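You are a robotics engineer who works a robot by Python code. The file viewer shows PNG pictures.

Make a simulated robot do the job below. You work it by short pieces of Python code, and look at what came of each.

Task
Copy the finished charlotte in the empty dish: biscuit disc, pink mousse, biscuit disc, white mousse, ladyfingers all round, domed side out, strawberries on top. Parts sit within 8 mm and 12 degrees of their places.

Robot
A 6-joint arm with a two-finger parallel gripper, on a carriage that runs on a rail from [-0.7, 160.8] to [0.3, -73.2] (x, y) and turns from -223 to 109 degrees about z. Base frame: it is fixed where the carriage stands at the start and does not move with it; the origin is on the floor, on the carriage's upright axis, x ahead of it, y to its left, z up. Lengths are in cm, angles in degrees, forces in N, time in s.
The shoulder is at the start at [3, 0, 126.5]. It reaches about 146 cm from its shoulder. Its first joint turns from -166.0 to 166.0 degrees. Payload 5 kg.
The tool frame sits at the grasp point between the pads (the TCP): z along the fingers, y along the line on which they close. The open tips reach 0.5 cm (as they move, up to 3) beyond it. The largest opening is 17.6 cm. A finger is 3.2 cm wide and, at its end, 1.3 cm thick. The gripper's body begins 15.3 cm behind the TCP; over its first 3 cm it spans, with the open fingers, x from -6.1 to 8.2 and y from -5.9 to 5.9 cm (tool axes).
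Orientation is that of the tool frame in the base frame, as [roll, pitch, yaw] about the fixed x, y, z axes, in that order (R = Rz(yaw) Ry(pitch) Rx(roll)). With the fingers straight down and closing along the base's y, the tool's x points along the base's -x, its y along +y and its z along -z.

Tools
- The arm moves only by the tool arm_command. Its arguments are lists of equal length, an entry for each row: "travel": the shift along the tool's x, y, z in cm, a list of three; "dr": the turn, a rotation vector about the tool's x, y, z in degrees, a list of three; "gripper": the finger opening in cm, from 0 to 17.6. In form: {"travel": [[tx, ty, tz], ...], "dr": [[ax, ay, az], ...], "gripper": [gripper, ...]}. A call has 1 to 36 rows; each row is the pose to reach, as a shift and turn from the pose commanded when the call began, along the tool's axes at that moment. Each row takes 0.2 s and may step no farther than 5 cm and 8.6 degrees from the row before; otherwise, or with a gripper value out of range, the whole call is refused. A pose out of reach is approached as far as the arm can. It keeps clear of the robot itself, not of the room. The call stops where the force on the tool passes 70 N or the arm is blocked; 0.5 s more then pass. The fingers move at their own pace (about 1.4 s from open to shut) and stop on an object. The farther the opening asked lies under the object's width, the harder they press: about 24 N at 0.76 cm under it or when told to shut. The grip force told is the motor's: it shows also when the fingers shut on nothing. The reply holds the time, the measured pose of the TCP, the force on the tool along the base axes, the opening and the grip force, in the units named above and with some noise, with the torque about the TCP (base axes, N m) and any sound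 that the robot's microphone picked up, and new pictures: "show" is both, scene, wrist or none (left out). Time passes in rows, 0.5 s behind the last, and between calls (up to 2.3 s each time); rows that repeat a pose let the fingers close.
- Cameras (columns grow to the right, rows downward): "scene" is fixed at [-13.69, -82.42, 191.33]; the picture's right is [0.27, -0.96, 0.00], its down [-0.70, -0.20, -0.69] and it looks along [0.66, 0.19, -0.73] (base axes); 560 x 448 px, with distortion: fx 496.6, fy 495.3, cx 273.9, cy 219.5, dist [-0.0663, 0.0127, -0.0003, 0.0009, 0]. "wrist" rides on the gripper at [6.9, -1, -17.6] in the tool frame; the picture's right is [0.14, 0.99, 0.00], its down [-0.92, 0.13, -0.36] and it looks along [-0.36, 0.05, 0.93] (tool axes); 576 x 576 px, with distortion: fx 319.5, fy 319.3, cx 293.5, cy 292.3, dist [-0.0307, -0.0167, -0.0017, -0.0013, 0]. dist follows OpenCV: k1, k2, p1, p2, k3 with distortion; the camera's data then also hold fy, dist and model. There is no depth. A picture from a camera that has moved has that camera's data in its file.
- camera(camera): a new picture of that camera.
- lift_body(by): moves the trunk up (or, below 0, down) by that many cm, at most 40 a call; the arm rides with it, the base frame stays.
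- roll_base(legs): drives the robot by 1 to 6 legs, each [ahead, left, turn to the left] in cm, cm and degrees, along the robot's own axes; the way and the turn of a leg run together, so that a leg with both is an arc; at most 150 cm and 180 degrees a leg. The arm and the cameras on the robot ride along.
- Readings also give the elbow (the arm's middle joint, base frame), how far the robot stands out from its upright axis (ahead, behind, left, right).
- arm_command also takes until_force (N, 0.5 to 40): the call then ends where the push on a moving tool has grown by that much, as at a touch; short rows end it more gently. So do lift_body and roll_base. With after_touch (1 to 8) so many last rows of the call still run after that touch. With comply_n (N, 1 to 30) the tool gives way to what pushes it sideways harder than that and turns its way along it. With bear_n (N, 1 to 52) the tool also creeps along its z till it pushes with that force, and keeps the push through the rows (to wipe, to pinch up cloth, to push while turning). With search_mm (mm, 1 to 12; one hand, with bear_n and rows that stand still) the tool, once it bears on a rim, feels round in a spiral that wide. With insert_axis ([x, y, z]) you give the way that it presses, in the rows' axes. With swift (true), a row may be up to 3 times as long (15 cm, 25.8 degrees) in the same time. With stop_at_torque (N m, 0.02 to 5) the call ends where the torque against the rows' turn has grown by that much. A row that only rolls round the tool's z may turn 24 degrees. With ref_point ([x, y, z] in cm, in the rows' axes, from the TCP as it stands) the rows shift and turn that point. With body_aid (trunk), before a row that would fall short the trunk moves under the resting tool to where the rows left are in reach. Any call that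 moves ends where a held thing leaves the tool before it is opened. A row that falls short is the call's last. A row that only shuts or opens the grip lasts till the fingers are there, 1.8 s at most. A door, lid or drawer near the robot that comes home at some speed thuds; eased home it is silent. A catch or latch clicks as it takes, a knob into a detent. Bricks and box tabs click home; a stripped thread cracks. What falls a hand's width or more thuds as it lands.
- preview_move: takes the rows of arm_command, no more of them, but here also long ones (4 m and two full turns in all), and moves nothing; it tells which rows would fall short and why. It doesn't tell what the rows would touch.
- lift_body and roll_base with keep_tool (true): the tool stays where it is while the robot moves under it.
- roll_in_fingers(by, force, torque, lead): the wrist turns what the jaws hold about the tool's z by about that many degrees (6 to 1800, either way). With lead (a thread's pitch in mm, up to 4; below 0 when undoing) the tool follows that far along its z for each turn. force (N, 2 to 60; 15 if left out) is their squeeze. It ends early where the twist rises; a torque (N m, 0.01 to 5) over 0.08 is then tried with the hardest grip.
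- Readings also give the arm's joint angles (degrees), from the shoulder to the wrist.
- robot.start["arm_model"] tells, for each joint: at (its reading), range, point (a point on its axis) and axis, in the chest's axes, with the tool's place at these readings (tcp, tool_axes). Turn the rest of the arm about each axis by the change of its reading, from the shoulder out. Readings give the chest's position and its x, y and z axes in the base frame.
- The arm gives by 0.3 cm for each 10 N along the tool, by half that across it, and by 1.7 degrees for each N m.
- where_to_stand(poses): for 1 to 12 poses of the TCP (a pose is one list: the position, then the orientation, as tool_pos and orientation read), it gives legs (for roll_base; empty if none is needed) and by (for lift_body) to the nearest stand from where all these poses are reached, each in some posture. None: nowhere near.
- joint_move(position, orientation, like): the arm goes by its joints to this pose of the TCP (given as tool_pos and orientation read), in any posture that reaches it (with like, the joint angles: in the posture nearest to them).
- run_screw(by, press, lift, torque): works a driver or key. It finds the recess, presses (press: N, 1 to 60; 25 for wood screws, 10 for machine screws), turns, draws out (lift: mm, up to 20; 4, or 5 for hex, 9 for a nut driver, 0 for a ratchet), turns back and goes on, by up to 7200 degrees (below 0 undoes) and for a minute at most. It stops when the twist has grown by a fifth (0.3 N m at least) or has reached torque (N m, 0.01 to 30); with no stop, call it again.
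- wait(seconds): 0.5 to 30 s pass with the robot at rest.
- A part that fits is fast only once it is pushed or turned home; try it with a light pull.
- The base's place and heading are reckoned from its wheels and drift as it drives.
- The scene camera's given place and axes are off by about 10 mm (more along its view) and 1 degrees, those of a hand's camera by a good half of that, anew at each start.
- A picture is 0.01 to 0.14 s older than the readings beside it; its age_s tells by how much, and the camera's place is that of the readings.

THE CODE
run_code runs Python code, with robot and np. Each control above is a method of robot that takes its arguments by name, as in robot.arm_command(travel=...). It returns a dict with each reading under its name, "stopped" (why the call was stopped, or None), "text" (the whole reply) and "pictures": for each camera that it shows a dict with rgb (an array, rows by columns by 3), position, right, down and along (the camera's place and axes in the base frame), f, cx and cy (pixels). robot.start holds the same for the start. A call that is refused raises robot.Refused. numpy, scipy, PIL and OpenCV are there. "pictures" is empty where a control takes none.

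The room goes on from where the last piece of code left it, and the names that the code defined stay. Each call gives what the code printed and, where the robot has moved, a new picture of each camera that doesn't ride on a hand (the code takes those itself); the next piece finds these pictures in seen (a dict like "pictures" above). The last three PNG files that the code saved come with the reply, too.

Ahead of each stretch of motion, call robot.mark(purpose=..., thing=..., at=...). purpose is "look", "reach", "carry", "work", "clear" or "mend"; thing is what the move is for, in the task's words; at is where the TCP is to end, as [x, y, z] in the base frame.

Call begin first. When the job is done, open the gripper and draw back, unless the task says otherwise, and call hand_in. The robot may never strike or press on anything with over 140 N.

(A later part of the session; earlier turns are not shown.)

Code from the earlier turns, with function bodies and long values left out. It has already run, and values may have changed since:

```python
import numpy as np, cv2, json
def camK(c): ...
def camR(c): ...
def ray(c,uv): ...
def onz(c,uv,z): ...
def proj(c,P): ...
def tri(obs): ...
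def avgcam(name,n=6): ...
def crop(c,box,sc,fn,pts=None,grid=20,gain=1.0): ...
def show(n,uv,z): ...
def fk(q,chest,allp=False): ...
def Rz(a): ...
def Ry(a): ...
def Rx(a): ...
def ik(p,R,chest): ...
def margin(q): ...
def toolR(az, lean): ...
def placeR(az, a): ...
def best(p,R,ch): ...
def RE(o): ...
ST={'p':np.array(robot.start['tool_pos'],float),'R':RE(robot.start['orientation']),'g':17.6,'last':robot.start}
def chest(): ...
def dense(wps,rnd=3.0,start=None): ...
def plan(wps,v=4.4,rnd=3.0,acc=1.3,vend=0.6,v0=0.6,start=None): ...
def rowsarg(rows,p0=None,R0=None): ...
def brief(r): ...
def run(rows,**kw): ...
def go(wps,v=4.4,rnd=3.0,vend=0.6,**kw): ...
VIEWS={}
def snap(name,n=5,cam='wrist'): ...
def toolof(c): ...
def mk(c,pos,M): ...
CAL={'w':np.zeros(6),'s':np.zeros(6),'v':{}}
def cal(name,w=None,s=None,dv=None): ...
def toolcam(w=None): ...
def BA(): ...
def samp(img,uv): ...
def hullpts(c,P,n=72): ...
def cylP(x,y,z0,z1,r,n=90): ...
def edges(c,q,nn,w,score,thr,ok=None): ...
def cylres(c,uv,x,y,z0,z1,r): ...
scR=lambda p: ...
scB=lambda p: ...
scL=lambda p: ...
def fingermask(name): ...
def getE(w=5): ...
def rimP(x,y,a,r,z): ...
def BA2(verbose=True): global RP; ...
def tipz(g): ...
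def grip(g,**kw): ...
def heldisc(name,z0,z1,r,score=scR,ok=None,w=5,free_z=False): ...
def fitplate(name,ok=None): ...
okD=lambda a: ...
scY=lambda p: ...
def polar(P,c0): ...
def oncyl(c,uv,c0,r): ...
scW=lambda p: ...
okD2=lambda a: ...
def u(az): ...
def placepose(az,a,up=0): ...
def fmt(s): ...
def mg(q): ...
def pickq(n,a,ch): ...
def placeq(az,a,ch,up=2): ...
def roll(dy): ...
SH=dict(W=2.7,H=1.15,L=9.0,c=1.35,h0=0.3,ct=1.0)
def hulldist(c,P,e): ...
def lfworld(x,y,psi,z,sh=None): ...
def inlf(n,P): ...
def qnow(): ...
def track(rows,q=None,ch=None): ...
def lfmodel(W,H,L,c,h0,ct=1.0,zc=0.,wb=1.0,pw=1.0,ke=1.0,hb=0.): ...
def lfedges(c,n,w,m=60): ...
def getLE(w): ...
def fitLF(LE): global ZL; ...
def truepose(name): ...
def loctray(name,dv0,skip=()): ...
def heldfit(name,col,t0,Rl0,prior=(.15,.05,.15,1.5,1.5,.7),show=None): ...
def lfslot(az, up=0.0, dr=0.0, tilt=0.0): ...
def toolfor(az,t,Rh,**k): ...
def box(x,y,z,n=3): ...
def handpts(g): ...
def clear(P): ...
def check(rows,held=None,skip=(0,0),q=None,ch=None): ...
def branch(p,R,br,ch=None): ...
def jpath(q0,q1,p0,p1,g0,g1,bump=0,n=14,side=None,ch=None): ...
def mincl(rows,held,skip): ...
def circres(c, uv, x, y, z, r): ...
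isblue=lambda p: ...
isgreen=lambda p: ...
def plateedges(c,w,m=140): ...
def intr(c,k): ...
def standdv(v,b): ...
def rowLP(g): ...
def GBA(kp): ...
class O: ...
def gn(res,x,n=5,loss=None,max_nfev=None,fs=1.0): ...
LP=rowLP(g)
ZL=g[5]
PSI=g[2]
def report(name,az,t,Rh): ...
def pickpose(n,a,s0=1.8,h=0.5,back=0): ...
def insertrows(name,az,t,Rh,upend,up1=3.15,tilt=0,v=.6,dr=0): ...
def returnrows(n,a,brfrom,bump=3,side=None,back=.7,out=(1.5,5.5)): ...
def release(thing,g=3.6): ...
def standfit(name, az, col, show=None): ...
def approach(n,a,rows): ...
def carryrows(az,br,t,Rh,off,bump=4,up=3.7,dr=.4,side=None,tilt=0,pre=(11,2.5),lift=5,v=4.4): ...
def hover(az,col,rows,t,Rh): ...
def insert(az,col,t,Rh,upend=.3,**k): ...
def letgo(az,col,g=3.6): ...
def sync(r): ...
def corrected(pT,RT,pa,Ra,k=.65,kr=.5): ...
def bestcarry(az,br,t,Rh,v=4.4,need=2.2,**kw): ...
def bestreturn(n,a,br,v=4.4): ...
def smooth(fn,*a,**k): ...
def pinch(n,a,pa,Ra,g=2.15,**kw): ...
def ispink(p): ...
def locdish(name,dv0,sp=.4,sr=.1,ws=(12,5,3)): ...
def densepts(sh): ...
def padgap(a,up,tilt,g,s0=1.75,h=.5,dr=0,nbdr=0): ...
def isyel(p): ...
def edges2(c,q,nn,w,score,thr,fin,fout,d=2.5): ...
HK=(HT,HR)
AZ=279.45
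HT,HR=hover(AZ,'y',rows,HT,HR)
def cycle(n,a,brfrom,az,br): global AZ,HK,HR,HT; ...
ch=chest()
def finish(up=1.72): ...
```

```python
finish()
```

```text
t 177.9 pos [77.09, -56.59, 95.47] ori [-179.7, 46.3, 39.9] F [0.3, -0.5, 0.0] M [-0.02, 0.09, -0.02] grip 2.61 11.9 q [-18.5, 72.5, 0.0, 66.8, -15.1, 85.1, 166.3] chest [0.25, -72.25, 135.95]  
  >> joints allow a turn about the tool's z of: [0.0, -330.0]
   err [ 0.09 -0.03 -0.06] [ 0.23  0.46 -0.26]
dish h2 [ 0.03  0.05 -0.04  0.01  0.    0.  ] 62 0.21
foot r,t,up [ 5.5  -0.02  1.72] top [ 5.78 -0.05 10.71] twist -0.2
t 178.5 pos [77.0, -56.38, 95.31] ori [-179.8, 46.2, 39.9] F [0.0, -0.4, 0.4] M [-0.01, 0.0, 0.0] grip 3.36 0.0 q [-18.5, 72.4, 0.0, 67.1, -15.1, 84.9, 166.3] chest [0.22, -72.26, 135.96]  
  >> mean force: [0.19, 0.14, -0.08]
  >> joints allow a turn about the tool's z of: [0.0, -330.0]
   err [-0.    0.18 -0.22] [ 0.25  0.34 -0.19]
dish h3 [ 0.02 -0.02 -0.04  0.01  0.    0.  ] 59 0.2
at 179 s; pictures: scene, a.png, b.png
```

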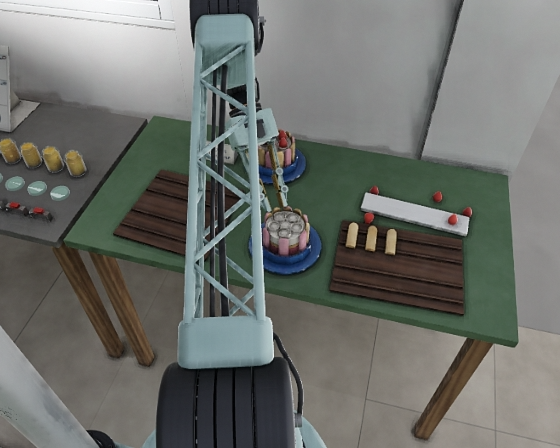

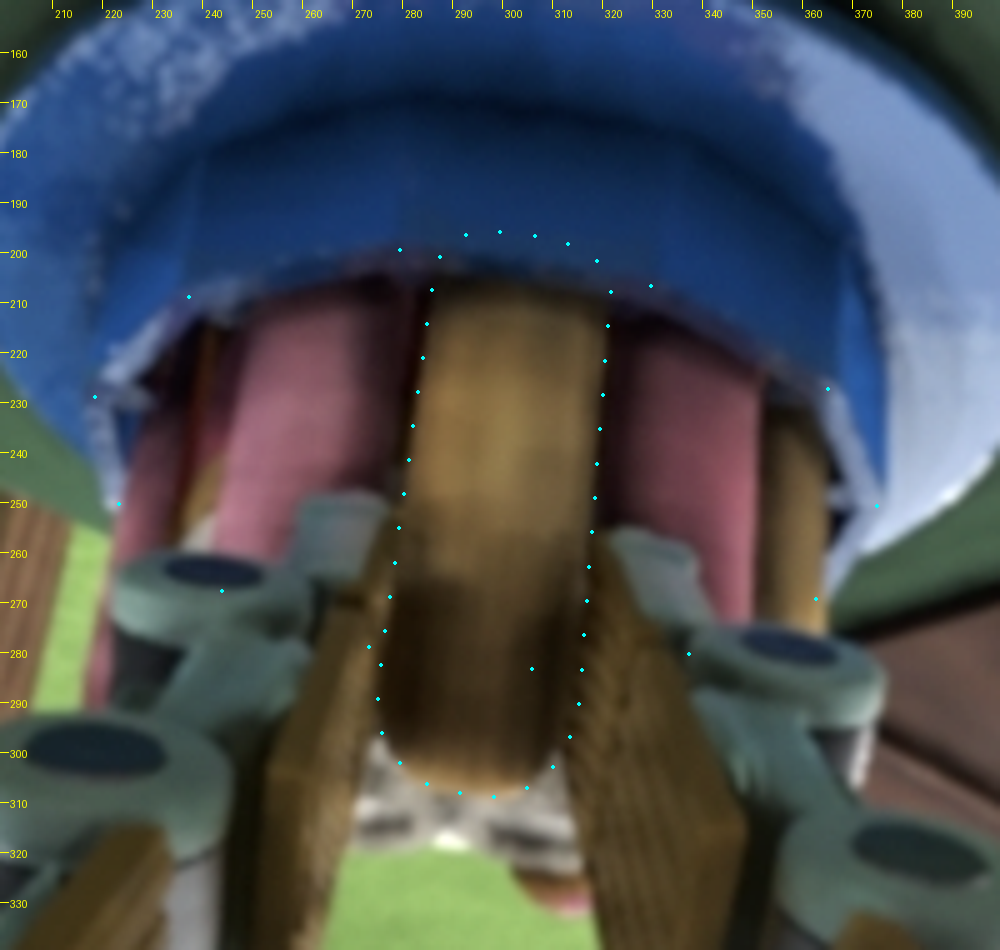

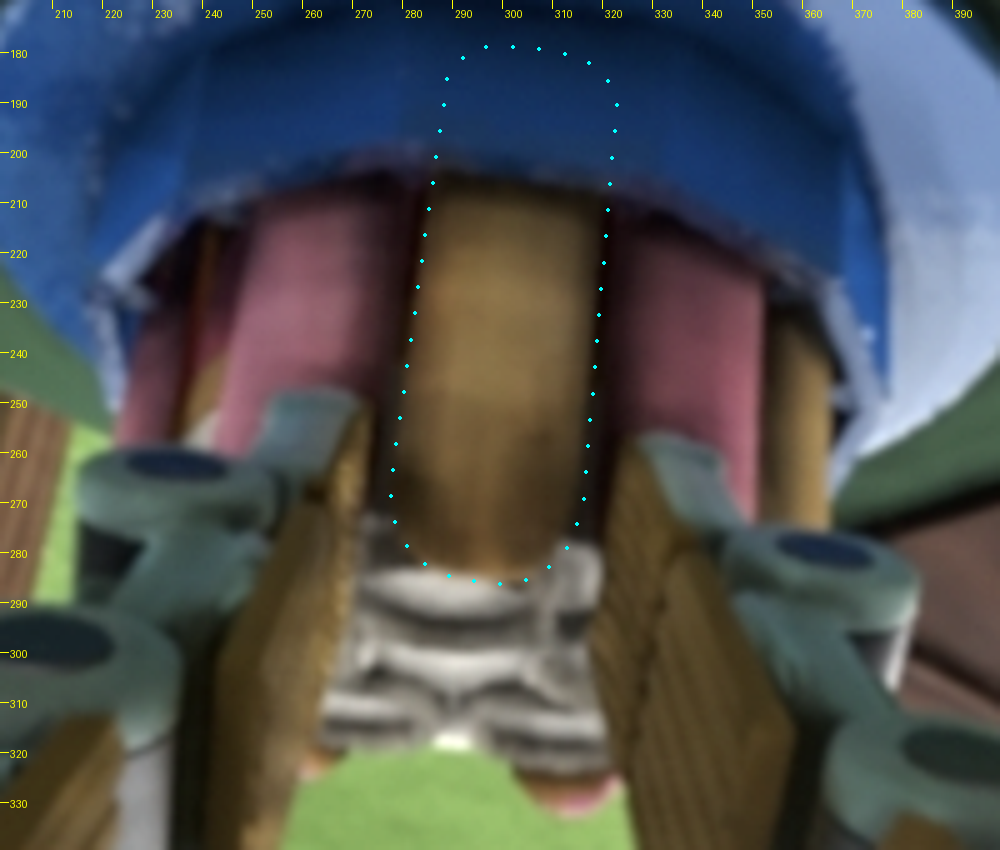

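```python
cycle('y2',45,'A',99.45,'A')
```

```text
bump 1 clear 2.7
rows 26 margin 5.6 dqmax [1. 1. 2. 0. 2. 8.] end [ 9. 85. 43. -8. 97. -9.] {'cake': (2.8, 5), 'tray': (4.8, 21), 'straw': (2.7, 21), 'wall': (1.0, 19)}
every row is in reach
t 184.2 pos [83.41, -89.69, 88.26] ori [-180.0, -45.3, -177.5] F [0.8, -0.1, 0.2] M [-0.01, 0.06, -0.02] grip 3.98 0.2 q [9.1, 85.2, 0.0, 42.5, -8.2, 96.9, -9.1] chest [0.24, -72.26, 135.96]  
  >> joints allow a turn about the tool's z of: [180.0, -160.0]
   err [-0.03 -0.01 -0.16] [-0.01  0.3  -0.05]
loc [ 0.04  0.12  0.05  0.03 -0.    0.02] n 86 res 0.11
off [ 0.12  0.06 -0.14] [-0.11  0.33 -0.08]
t 185.7 pos [82.76, -89.72, 87.98] ori [180.0, -45.1, -177.5] F [-0.3, -0.6, -0.1] M [0.03, 0.0, -0.02] grip 2.62 11.1 q [9.2, 84.5, 0.0, 44.7, -8.2, 95.3, -9.0] chest [0.22, -72.26, 135.96]  
  >> joints allow a turn about the tool's z of: [180.0, -160.0]
   err [-0.09  0.03 -0.07] [-0.06  0.27 -0.09]
loc [-0.1   0.03  0.02  0.02 -0.    0.02] n 75 res 0.1
off [-0.04  0.07 -0.01] [-0.03  0.09 -0.01]
held [-0.    0.09 -0.   -0.34  0.04  0.82] 60 0.11
[-1.87906109 -0.01903415  1.37444137]
bump 4 (11.5, 2.5) clear 2.3
rows 24 margin 7.9 dqmax [ 3.  3.  4.  3.  3. 10.] end [-35.  60. 105. -55.  54. 164.] {'cake': (2.3, 19), 'tray': (5.1, 3), 'straw': (4.8, 3), 'wall': (4.9, 3)}
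every row is in reach
t 191.0 pos [69.21, -53.21, 97.33] ori [179.0, 46.4, 99.1] F [-0.2, 0.4, 0.6] M [0.03, -0.04, 0.03] grip 2.62 11.2 q [-34.6, 60.0, 0.0, 105.2, -55.0, 53.8, 164.2] chest [0.21, -72.26, 135.96]  
  >> joints allow a turn about the tool's z of: [0.0, -330.0]
   err [-0.15  0.11 -0.01] [0.03 0.14 0.05]
dish h [-0.1   0.07  0.04 -0.   -0.03  0.  ] 69 0.19
held [-0.    0.02 -0.08 -0.16  0.4   0.2 ] 53 0.25
foot r,t,up [6.01 0.08 3.72] top [ 6.16  0.06 12.72] twist -0.1
at 191 s; pictures: scene, k.png, a.png, b.png
```

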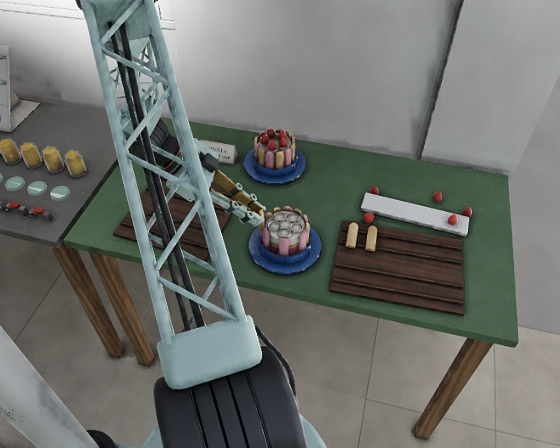

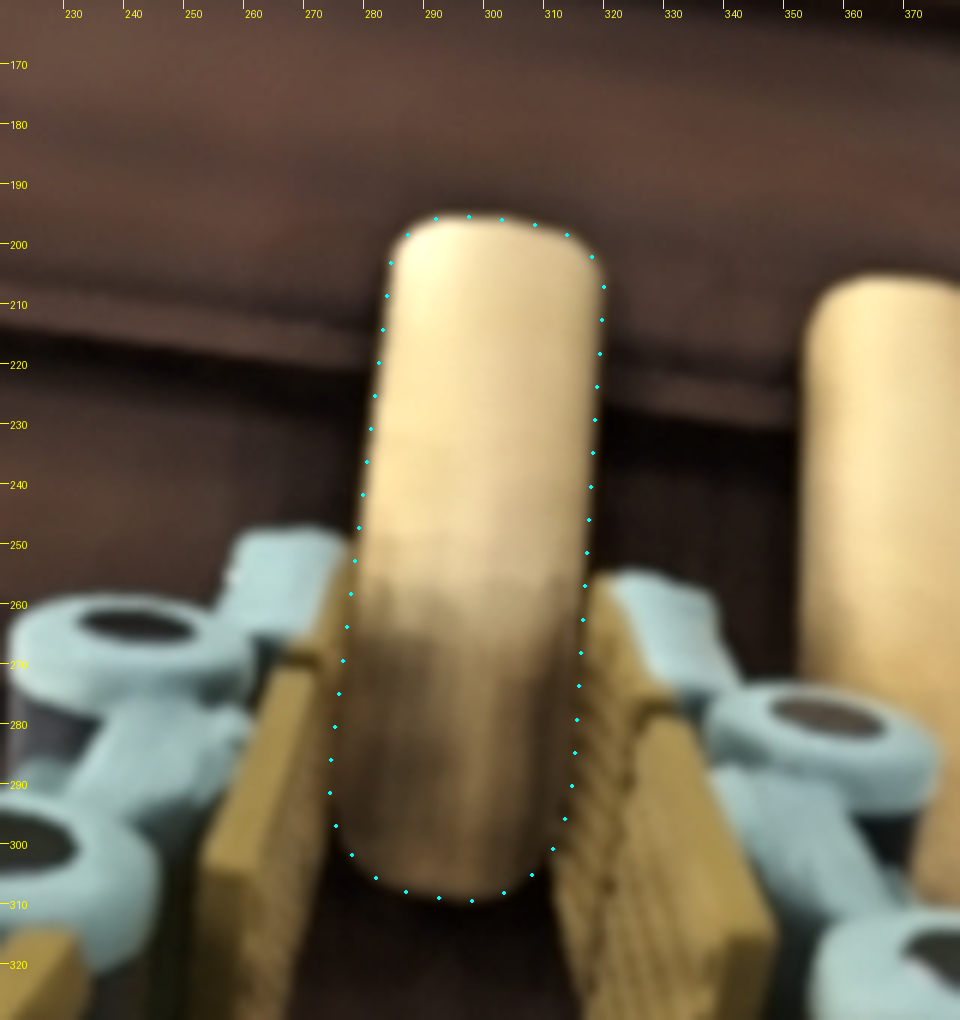

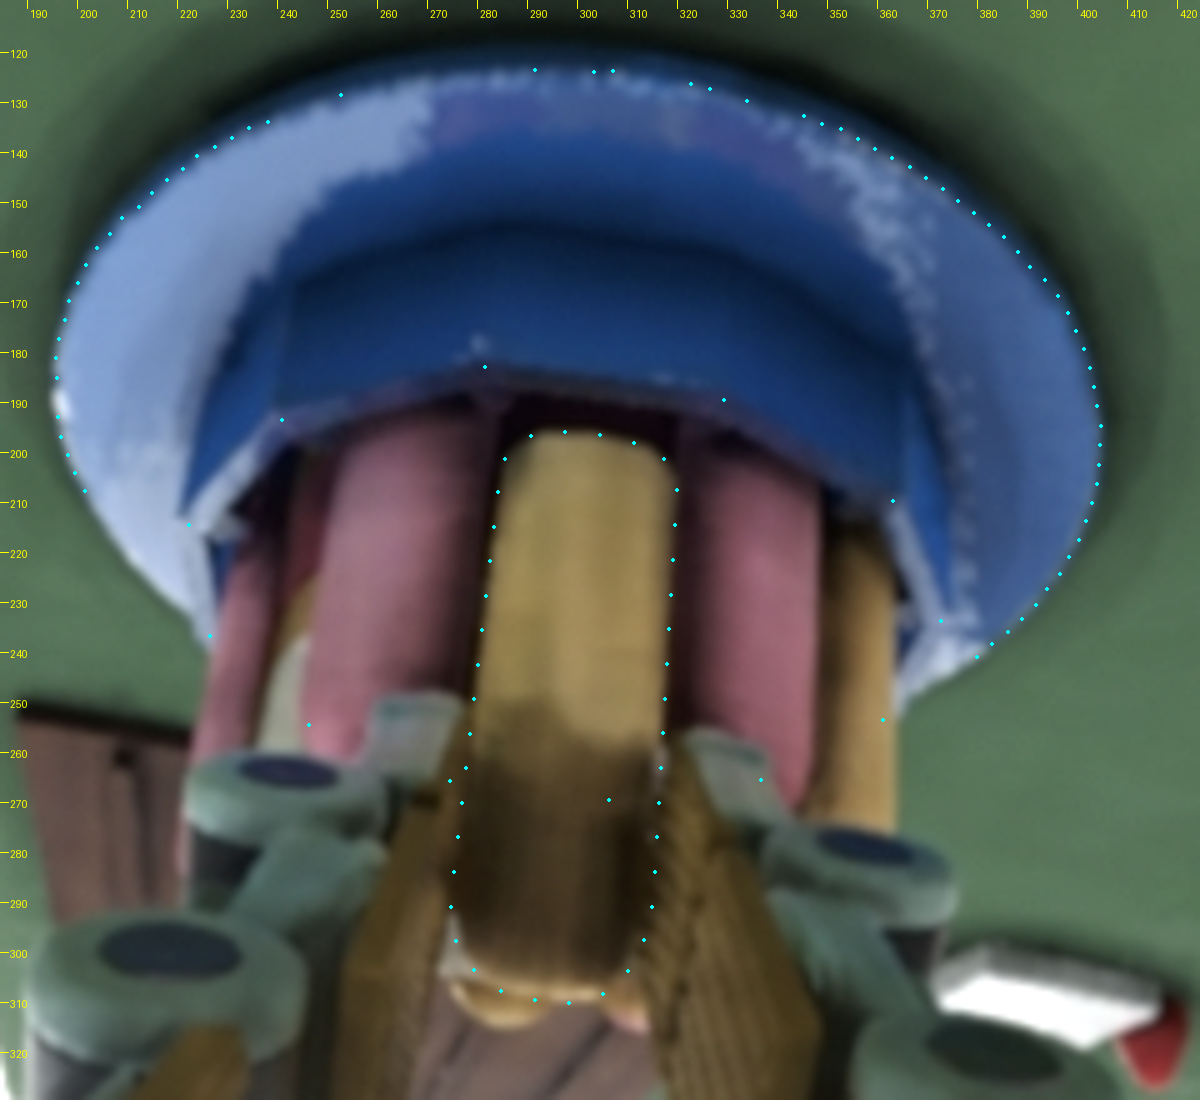

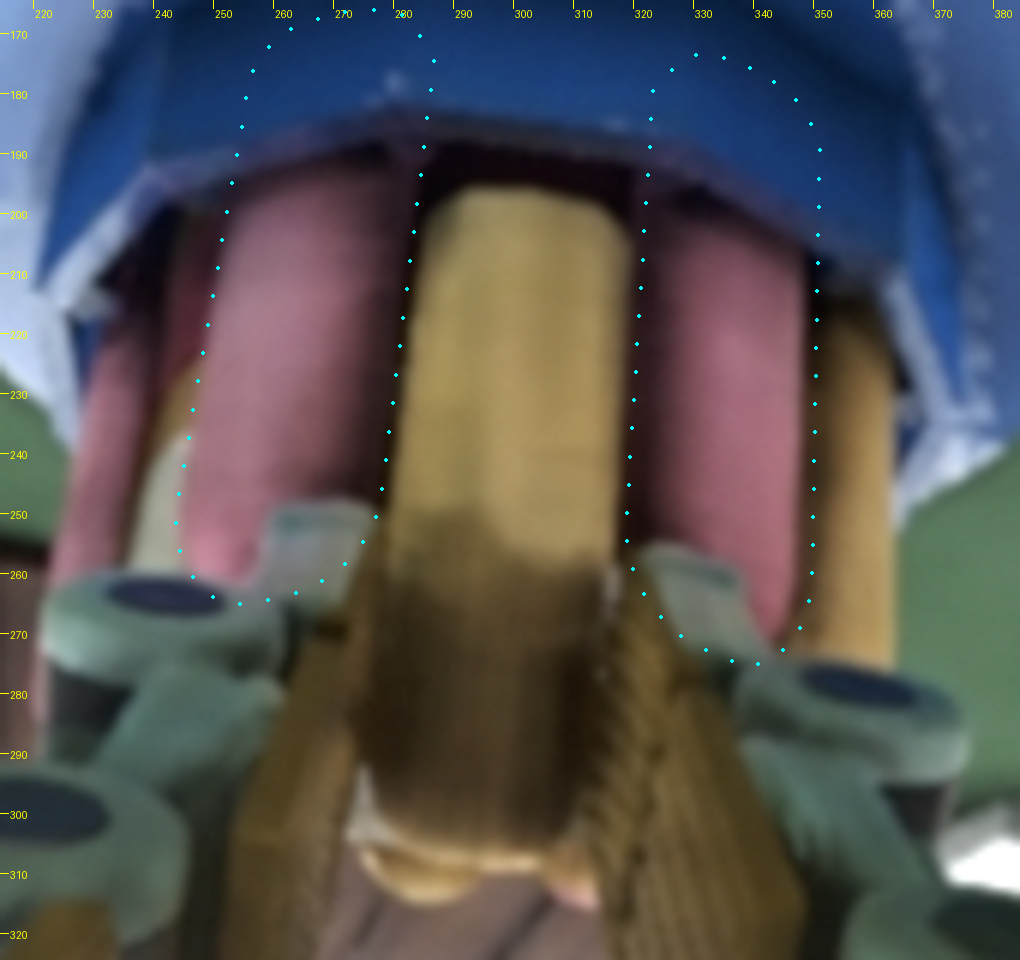

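```python
def insertrows(name,az,t,Rh,upend,up1=3.15,tilt=0,v=.6,dr=0,dt=0):
    pa,Ra=truepose(name);W=[]
    for up in(up1,upend):
        p,R=toolfor(az,t,Rh,up=up,tilt=tilt,dr=dr);W.append(corrected(p+dt*u(az+90),R,pa,Ra)+(ST['g'],))
    return plan(W,v=v,rnd=.4,vend=.25,v0=.4)
def finish(up=1.72,dt=0):
    r,f=insert(AZ,'y',HT,HR,upend=up,tilt=1.5,dr=.02,v=.5,dt=dt)
    if not r['stopped'] and abs(f[0]-5.44)<.18 and abs(f[1]-dt)<.15 and f[2]<2.0 and np.linalg.norm(r['ft_force'])<2.2: letgo(AZ,'y',g=3.3);return True
    print('NOT RELEASED')
finish(dt=.05)
```

```text
t 192.4 pos [69.32, -53.79, 95.16] ori [178.9, 46.9, 99.0] F [-0.3, -0.5, 0.4] M [-0.07, 0.0, -0.03] grip 2.62 11.4 q [-34.3, 61.8, 0.0, 104.6, -56.1, 53.5, 165.6] chest [0.24, -72.25, 135.96]  
  >> joints allow a turn about the tool's z of: [0.0, -330.0]
   err [-0.11  0.02 -0.16] [-0.02  0.25 -0.11]
dish h2 [-0.09  0.08 -0.    0.01 -0.02  0.  ] 57 0.22
foot r,t,up [5.38 0.03 1.7 ] top [ 5.61 -0.   10.7 ] twist -0.2
t 192.9 pos [69.3, -53.79, 95.2] ori [178.8, 46.8, 99.0] F [-0.3, 0.4, 0.3] M [-0.03, 0.03, 0.02] grip 3.32 0.1 q [-34.3, 61.8, 0.0, 104.7, -56.2, 53.4, 165.7] chest [0.22, -72.26, 135.96]  
  >> mean force: [0.18, -0.01, -0.1]
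  >> joints allow a turn about the tool's z of: [0.0, -330.0]
   err [-0.13  0.02 -0.12] [ 0.09  0.19 -0.04]
dish h3 [-0.23  0.03 -0.08  0.01 -0.03 -0.  ] 68 0.22
at 193 s; pictures: scene, a.png, b.png
```

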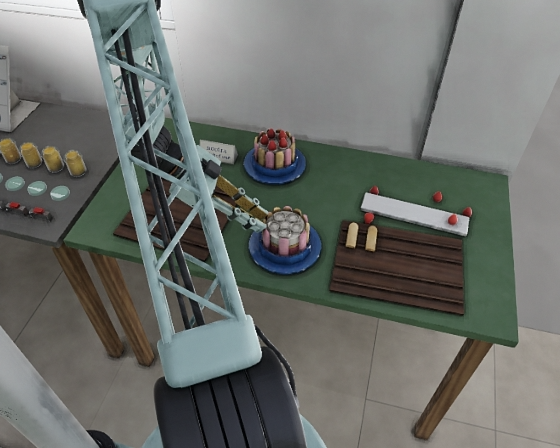

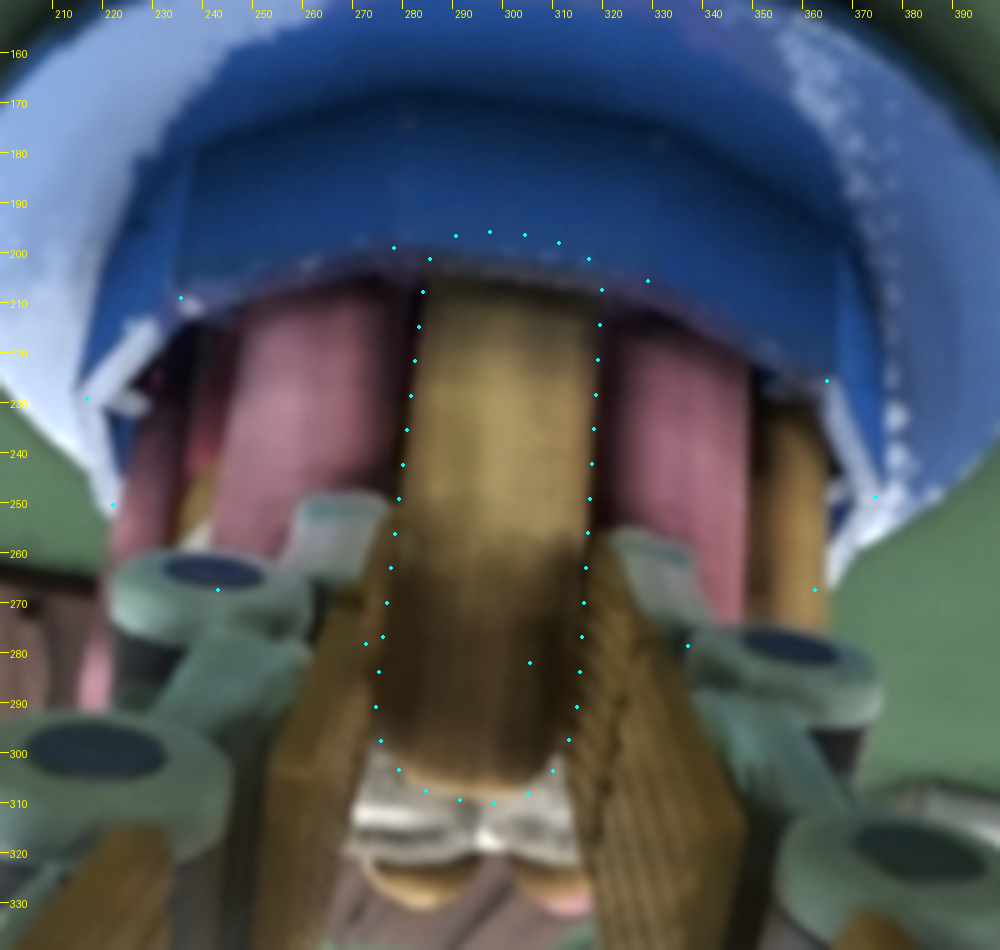

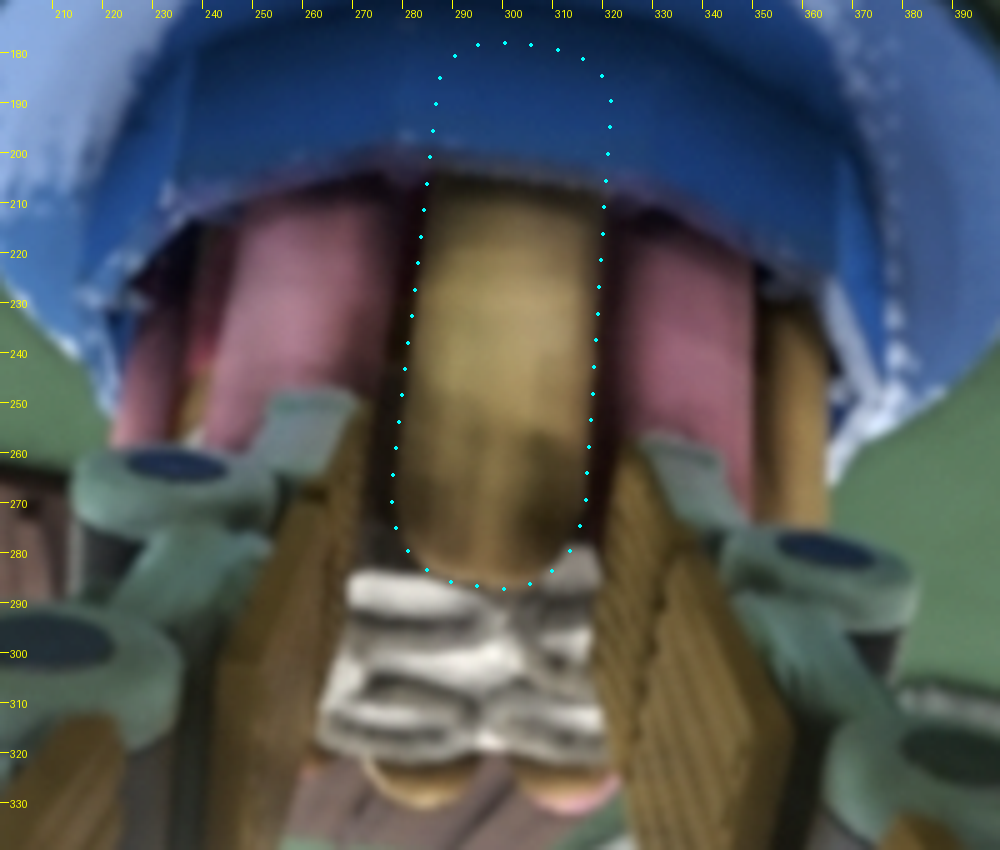

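```python
ch=chest()
for n,az in(('y1',159.45),('y0',219.45)):
  for a in(45,48,50):
    p,R=pickpose(n,a);t=R.T@(np.r_[LP[n][:2],ZL]-p);Rh=R.T@Rz(PSI)
    p2,R2=pickpose(n,a,back=.7);f=lambda P,i:ik(*P,ch)[i].round(1).tolist()
    print(n,a,f((p2-2.5*R2[:,2]+[0,0,4],R2),0),f(toolfor(az,t,Rh,up=3.7,dr=.6,tilt=1.5),1),f(toolfor(az,t,Rh,up=11.5,dr=2.5,tilt=1.5),1),f(toolfor(az,t,Rh,up=11.5,dr=1.2,tilt=1.5),1))
```

```text
y1 45 [5.9, 81.1, 44.6, -6.0, 98.9, -6.9] [-31.0, 59.6, 144.9, 39.2, -63.9, 21.2] [-33.0, 50.3, 148.8, 42.7, -59.3, 17.8] [-31.6, 50.1, 147.8, 42.1, -58.8, 16.5]
y1 48 [5.8, 84.3, 38.4, -6.4, 104.9, -7.3] [-29.7, 57.7, 144.5, 37.8, -59.7, 19.7] [-31.6, 48.3, 148.1, 41.7, -54.8, 15.9] [-30.3, 48.2, 147.1, 41.2, -54.2, 14.6]
y1 50 [5.7, 86.8, 33.6, -6.7, 109.2, -7.6] [-28.8, 56.5, 144.1, 37.0, -56.7, 18.7] [-30.7, 47.1, 147.6, 41.2, -51.7, 14.6] [-29.4, 46.9, 146.6, 40.7, -51.1, 13.3]
y0 45 [3.0, 80.3, 46.8, -4.0, 97.8, -4.5] [13.6, 59.5, 144.4, -40.6, -63.1, -21.3] [15.7, 50.2, 148.2, -44.2, -58.5, -17.7] [14.2, 50.0, 147.3, -43.6, -58.0, -16.4]
y0 48 [2.9, 83.3, 41.0, -4.2, 103.5, -4.6] [12.3, 57.6, 144.0, -39.1, -58.9, -19.8] [14.3, 48.2, 147.6, -43.2, -54.1, -15.8] [12.9, 48.1, 146.7, -42.7, -53.5, -14.5]
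y0 50 [2.9, 85.6, 36.6, -4.4, 107.7, -4.8] [11.4, 56.4, 143.7, -38.3, -56.0, -18.8] [13.3, 47.0, 147.1, -42.7, -51.1, -14.5] [12.0, 46.9, 146.1, -42.2, -50.5, -13.2]
at 193 s; pictures: none, as the robot has not moved
```

```python
def carryrows(az,br,t,Rh,off,bump=4,up=3.7,dr=.4,side=None,tilt=0,pre=(11,2.5),lift=5,v=4.4):
    near=abs(az-189.45)<40
    p0=ST['p']+[0,0,lift];R0=ST['R'];g=ST['g']
    p1,R1=toolfor(az,t,Rh,up=pre[0],dr=pre[1],tilt=-9 if near else tilt);p2,R2=toolfor(az,t,Rh,up=up,dr=dr,tilt=tilt);p1=p1-off;p2=p2-off
    W=[(p0,R0,g)]+jpath(branch(p0,R0,'A'),branch(p1,R1,br),p0,p1,g,g,bump,side=side)
    W[-1]=(p1,R1,g);W.append((p2,R2,g))
    return plan(W,rnd=2.5,vend=.3,v=v)
def clear2(P):
    c=_clear(P);q=np.array([86.2,-82.8,85.6]);d=np.c_[np.maximum(89-P[:,0],P[:,0]-103),np.maximum(-113-P[:,1],P[:,1]+79),P[:,2]-89]
    c['straw']=min(np.linalg.norm(P-q,axis=1).min()-1.8,np.where((d>0).any(1),np.linalg.norm(np.maximum(d,0),axis=1),d.max(1)).min());return c
_clear=clear;clear=clear2
rows=bestreturn('y1',48,'A')
pa,Ra=approach('y1',48,rows)
VIEWS['ky1']=VIEWS['k'];CAL['v']['ky1']=CAL['v']['k']
HT,HR=pinch('y1',48,pa,Ra);print(HT);HK=(HT,HR);AZ=159.45
rows=smooth(bestcarry,AZ,'B',HT,HR,tilt=1.5,dr=.6)
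print(track(rows).round().astype(int).tolist())
```

```text
bump 4 clear 2.5
rows 24 margin 6.9 dqmax [ 2.  2.  4.  3.  3. 10.] end [  6.  87.  40.  -6. 101.  -7.] {'cake': (2.5, 9), 'tray': (5.1, 19), 'straw': (5.2, 19), 'wall': (1.1, 19)}
every row is in reach
t 198.1 pos [83.24, -84.22, 88.26] ori [-179.9, -48.4, -177.2] F [0.1, -0.3, 0.1] M [-0.03, 0.07, 0.03] grip 3.95 0.0 q [6.0, 86.8, 0.0, 40.2, -6.6, 100.9, -7.0] chest [0.23, -72.26, 135.96]  
  >> joints allow a turn about the tool's z of: [180.0, -160.0]
   err [-0.08  0.07 -0.08] [-0.09  0.4   0.32]
loc [-0.01  0.13  0.09  0.    0.   -0.02] n 57 res 0.09
off [-0.01  0.11 -0.18] [-0.17  0.36  0.22]
t 199.7 pos [82.74, -84.33, 88.04] ori [180.0, -47.8, -177.4] F [0.2, 0.1, 0.4] M [-0.01, -0.02, 0.0] grip 2.59 11.6 q [6.2, 85.9, 0.0, 42.7, -6.5, 98.8, -6.8] chest [0.23, -72.26, 135.96]  
  >> joints allow a turn about the tool's z of: [180.0, -160.0]
   err [-0.07  0.08  0.02] [-0.08 -0.02  0.16]
loc [-0.07  0.03 -0.07  0.   -0.    0.  ] n 48 res 0.11
off [ 0.11 -0.06  0.06] [-0.   -0.1  -0.03]
held [ 0.04 -0.04  0.01 -0.12  0.25 -0.31] 59 0.11
[-1.81664435 -0.04794185  1.42933393]
bump 5 (12, 2.5) clear 2.9
rows 20 margin 2.2 dqmax [ 5.  6. 11.  5. 11.  5.] end [-30.  58. 144.  38. -60.  19.] {'cake': (2.9, 15)}
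every row is in reach
 min q5 2.7
[[6, 85, 43, -6, 99, -7], [6, 83, 45, -6, 99, -7], [6, 77, 55, -4, 92, -6], [6, 71, 66, -1, 83, -5], [7, 65, 75, 3, 73, -4], [7, 60, 84, 6, 64, -3], [6, 56, 91, 9, 56, -3], [6, 51, 99, 12, 47, -2], [5, 48, 106, 15, 38, -1], [3, 44, 113, 18, 28, 0], [1, 42, 119, 21, 18, 1], [-3, 40, 125, 25, 8, 2], [-7, 38, 131, 30, -3, 2], [-12, 38, 135, 33, -13, 4], [-17, 39, 139, 36, -23, 5], [-23, 41, 142, 39, -33, 6], [-27, 46, 144, 39, -44, 11], [-28, 52, 145, 38, -53, 16], [-29, 56, 145, 38, -58, 18], [-30, 58, 144, 38, -60, 19]]
at 200 s; pictures: scene, k.png
```

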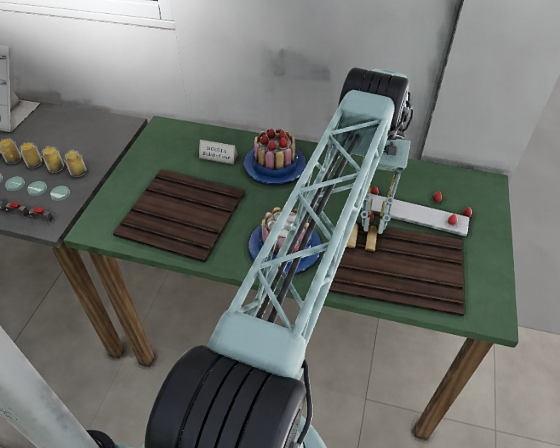

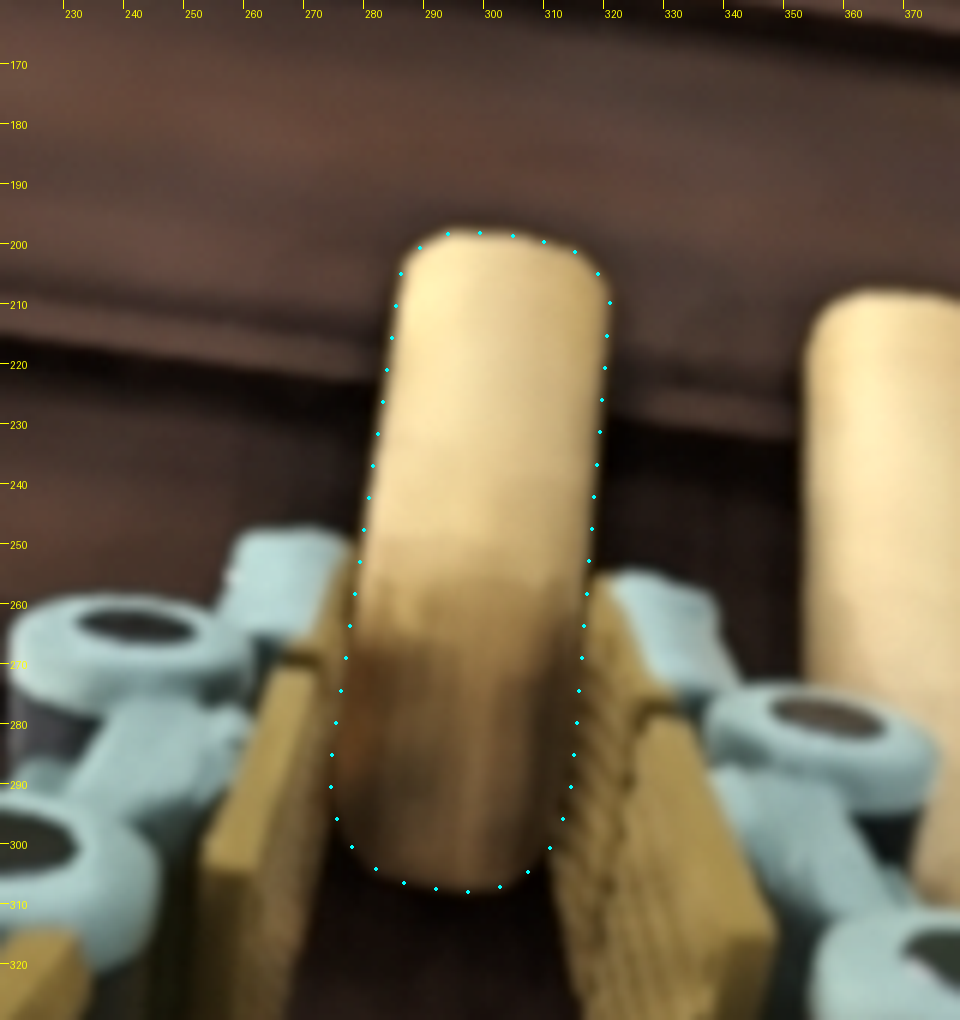

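```python
def nbview():
    c=cal('h');crop(c,(215,165,385,325),6,'b.png',gain=1.7,grid=10,pts=np.concatenate([hullpts(c,lfmodel(**SH)@lfslot(AZ+d)[1].T+lfslot(AZ+d)[0],50)[0] for d in(-30,30)]))
HT,HR=hover(AZ,'y',rows,HT,HR);nbview()
```

```text
t 204.2 pos [62.51, -58.67, 97.53] ori [-179.5, 43.8, 160.2] F [0.1, -1.1, 0.0] M [0.01, 0.0, 0.02] grip 2.59 11.5 q [-29.6, 57.9, 0.0, 144.7, 37.8, -60.2, 19.4] chest [0.23, -72.23, 135.96]  
  >> joints allow a turn about the tool's z of: [150.0, -190.0]
   err [-0.24  0.04  0.  ] [-0.05  0.07  0.3 ]
dish h [-0.18  0.06 -0.04 -0.01 -0.02 -0.  ] 91 0.19
held [ 0.05 -0.   -0.2  -0.13  2.12  0.15] 55 0.27
foot r,t,up [6.17 0.02 3.77] top [ 6.060e+00 -1.000e-02  1.277e+01] twist 0.2
at 204 s; pictures: scene, a.png, b.png
```

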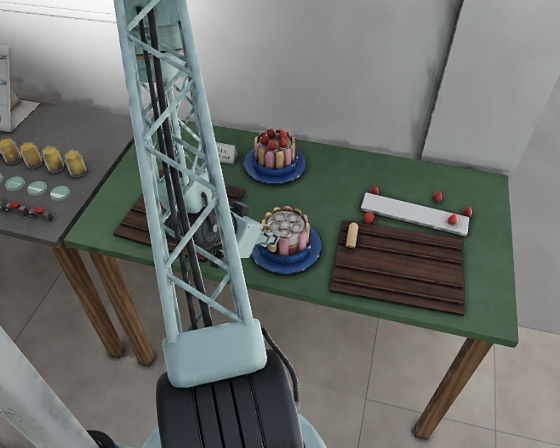

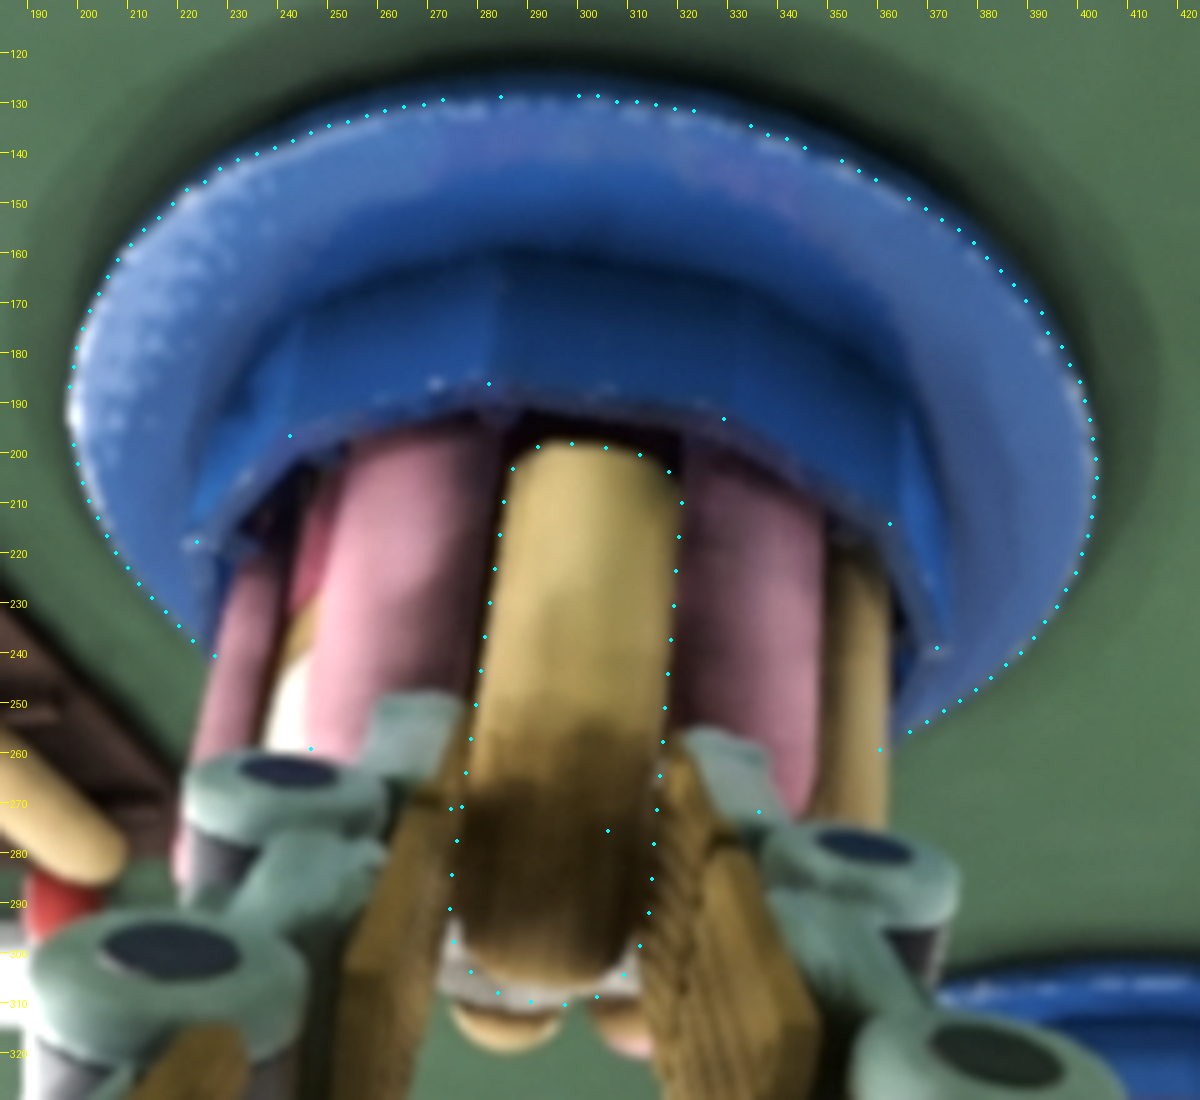

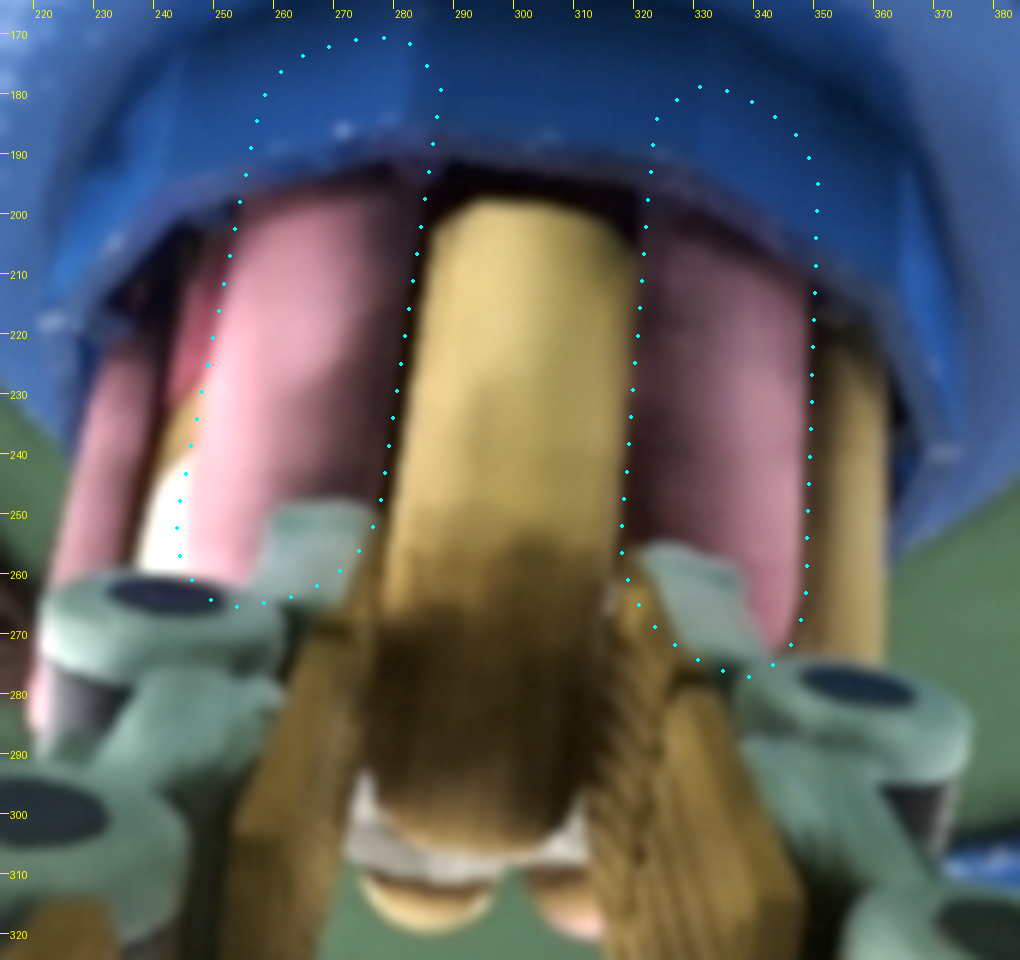

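```python
HT,HR=HK;report('h',AZ,HT,HR)
finish(dt=.0)
```

```text
foot r,t,up [ 6.1  -0.01  3.73] top [ 6.320e+00 -1.000e-02  1.272e+01] twist 0.3
t 205.6 pos [63.06, -58.94, 95.58] ori [-179.6, 43.7, 159.9] F [-0.7, -1.1, -0.1] M [0.0, -0.03, 0.01] grip 2.59 11.6 q [-29.0, 60.0, 0.0, 143.4, 37.1, -60.9, 19.8] chest [0.23, -72.26, 135.96]  
  >> joints allow a turn about the tool's z of: [150.0, -190.0]
   err [-0.28 -0.01  0.06] [0.07 0.18 0.21]
dish h2 [-0.17  0.03 -0.17 -0.02 -0.01 -0.  ] 75 0.18
foot r,t,up [5.47 0.08 1.74] top [ 5.69  0.08 10.74] twist 0.1
t 206.4 pos [63.04, -58.95, 95.6] ori [-179.5, 43.7, 159.9] F [0.7, 0.9, 0.7] M [0.03, 0.01, 0.01] grip 3.37 0.0 q [-28.9, 60.0, 0.0, 143.4, 37.1, -60.9, 19.8] chest [0.22, -72.26, 135.96]  
  >> mean force: [-0.18, 0.0, -0.24]
  >> joints allow a turn about the tool's z of: [150.0, -190.0]
   err [-0.3  -0.02  0.08] [0.   0.21 0.14]
dish h3 [-0.17  0.03 -0.16 -0.   -0.01 -0.  ] 72 0.18
at 207 s; pictures: scene, a.png, b.png
```

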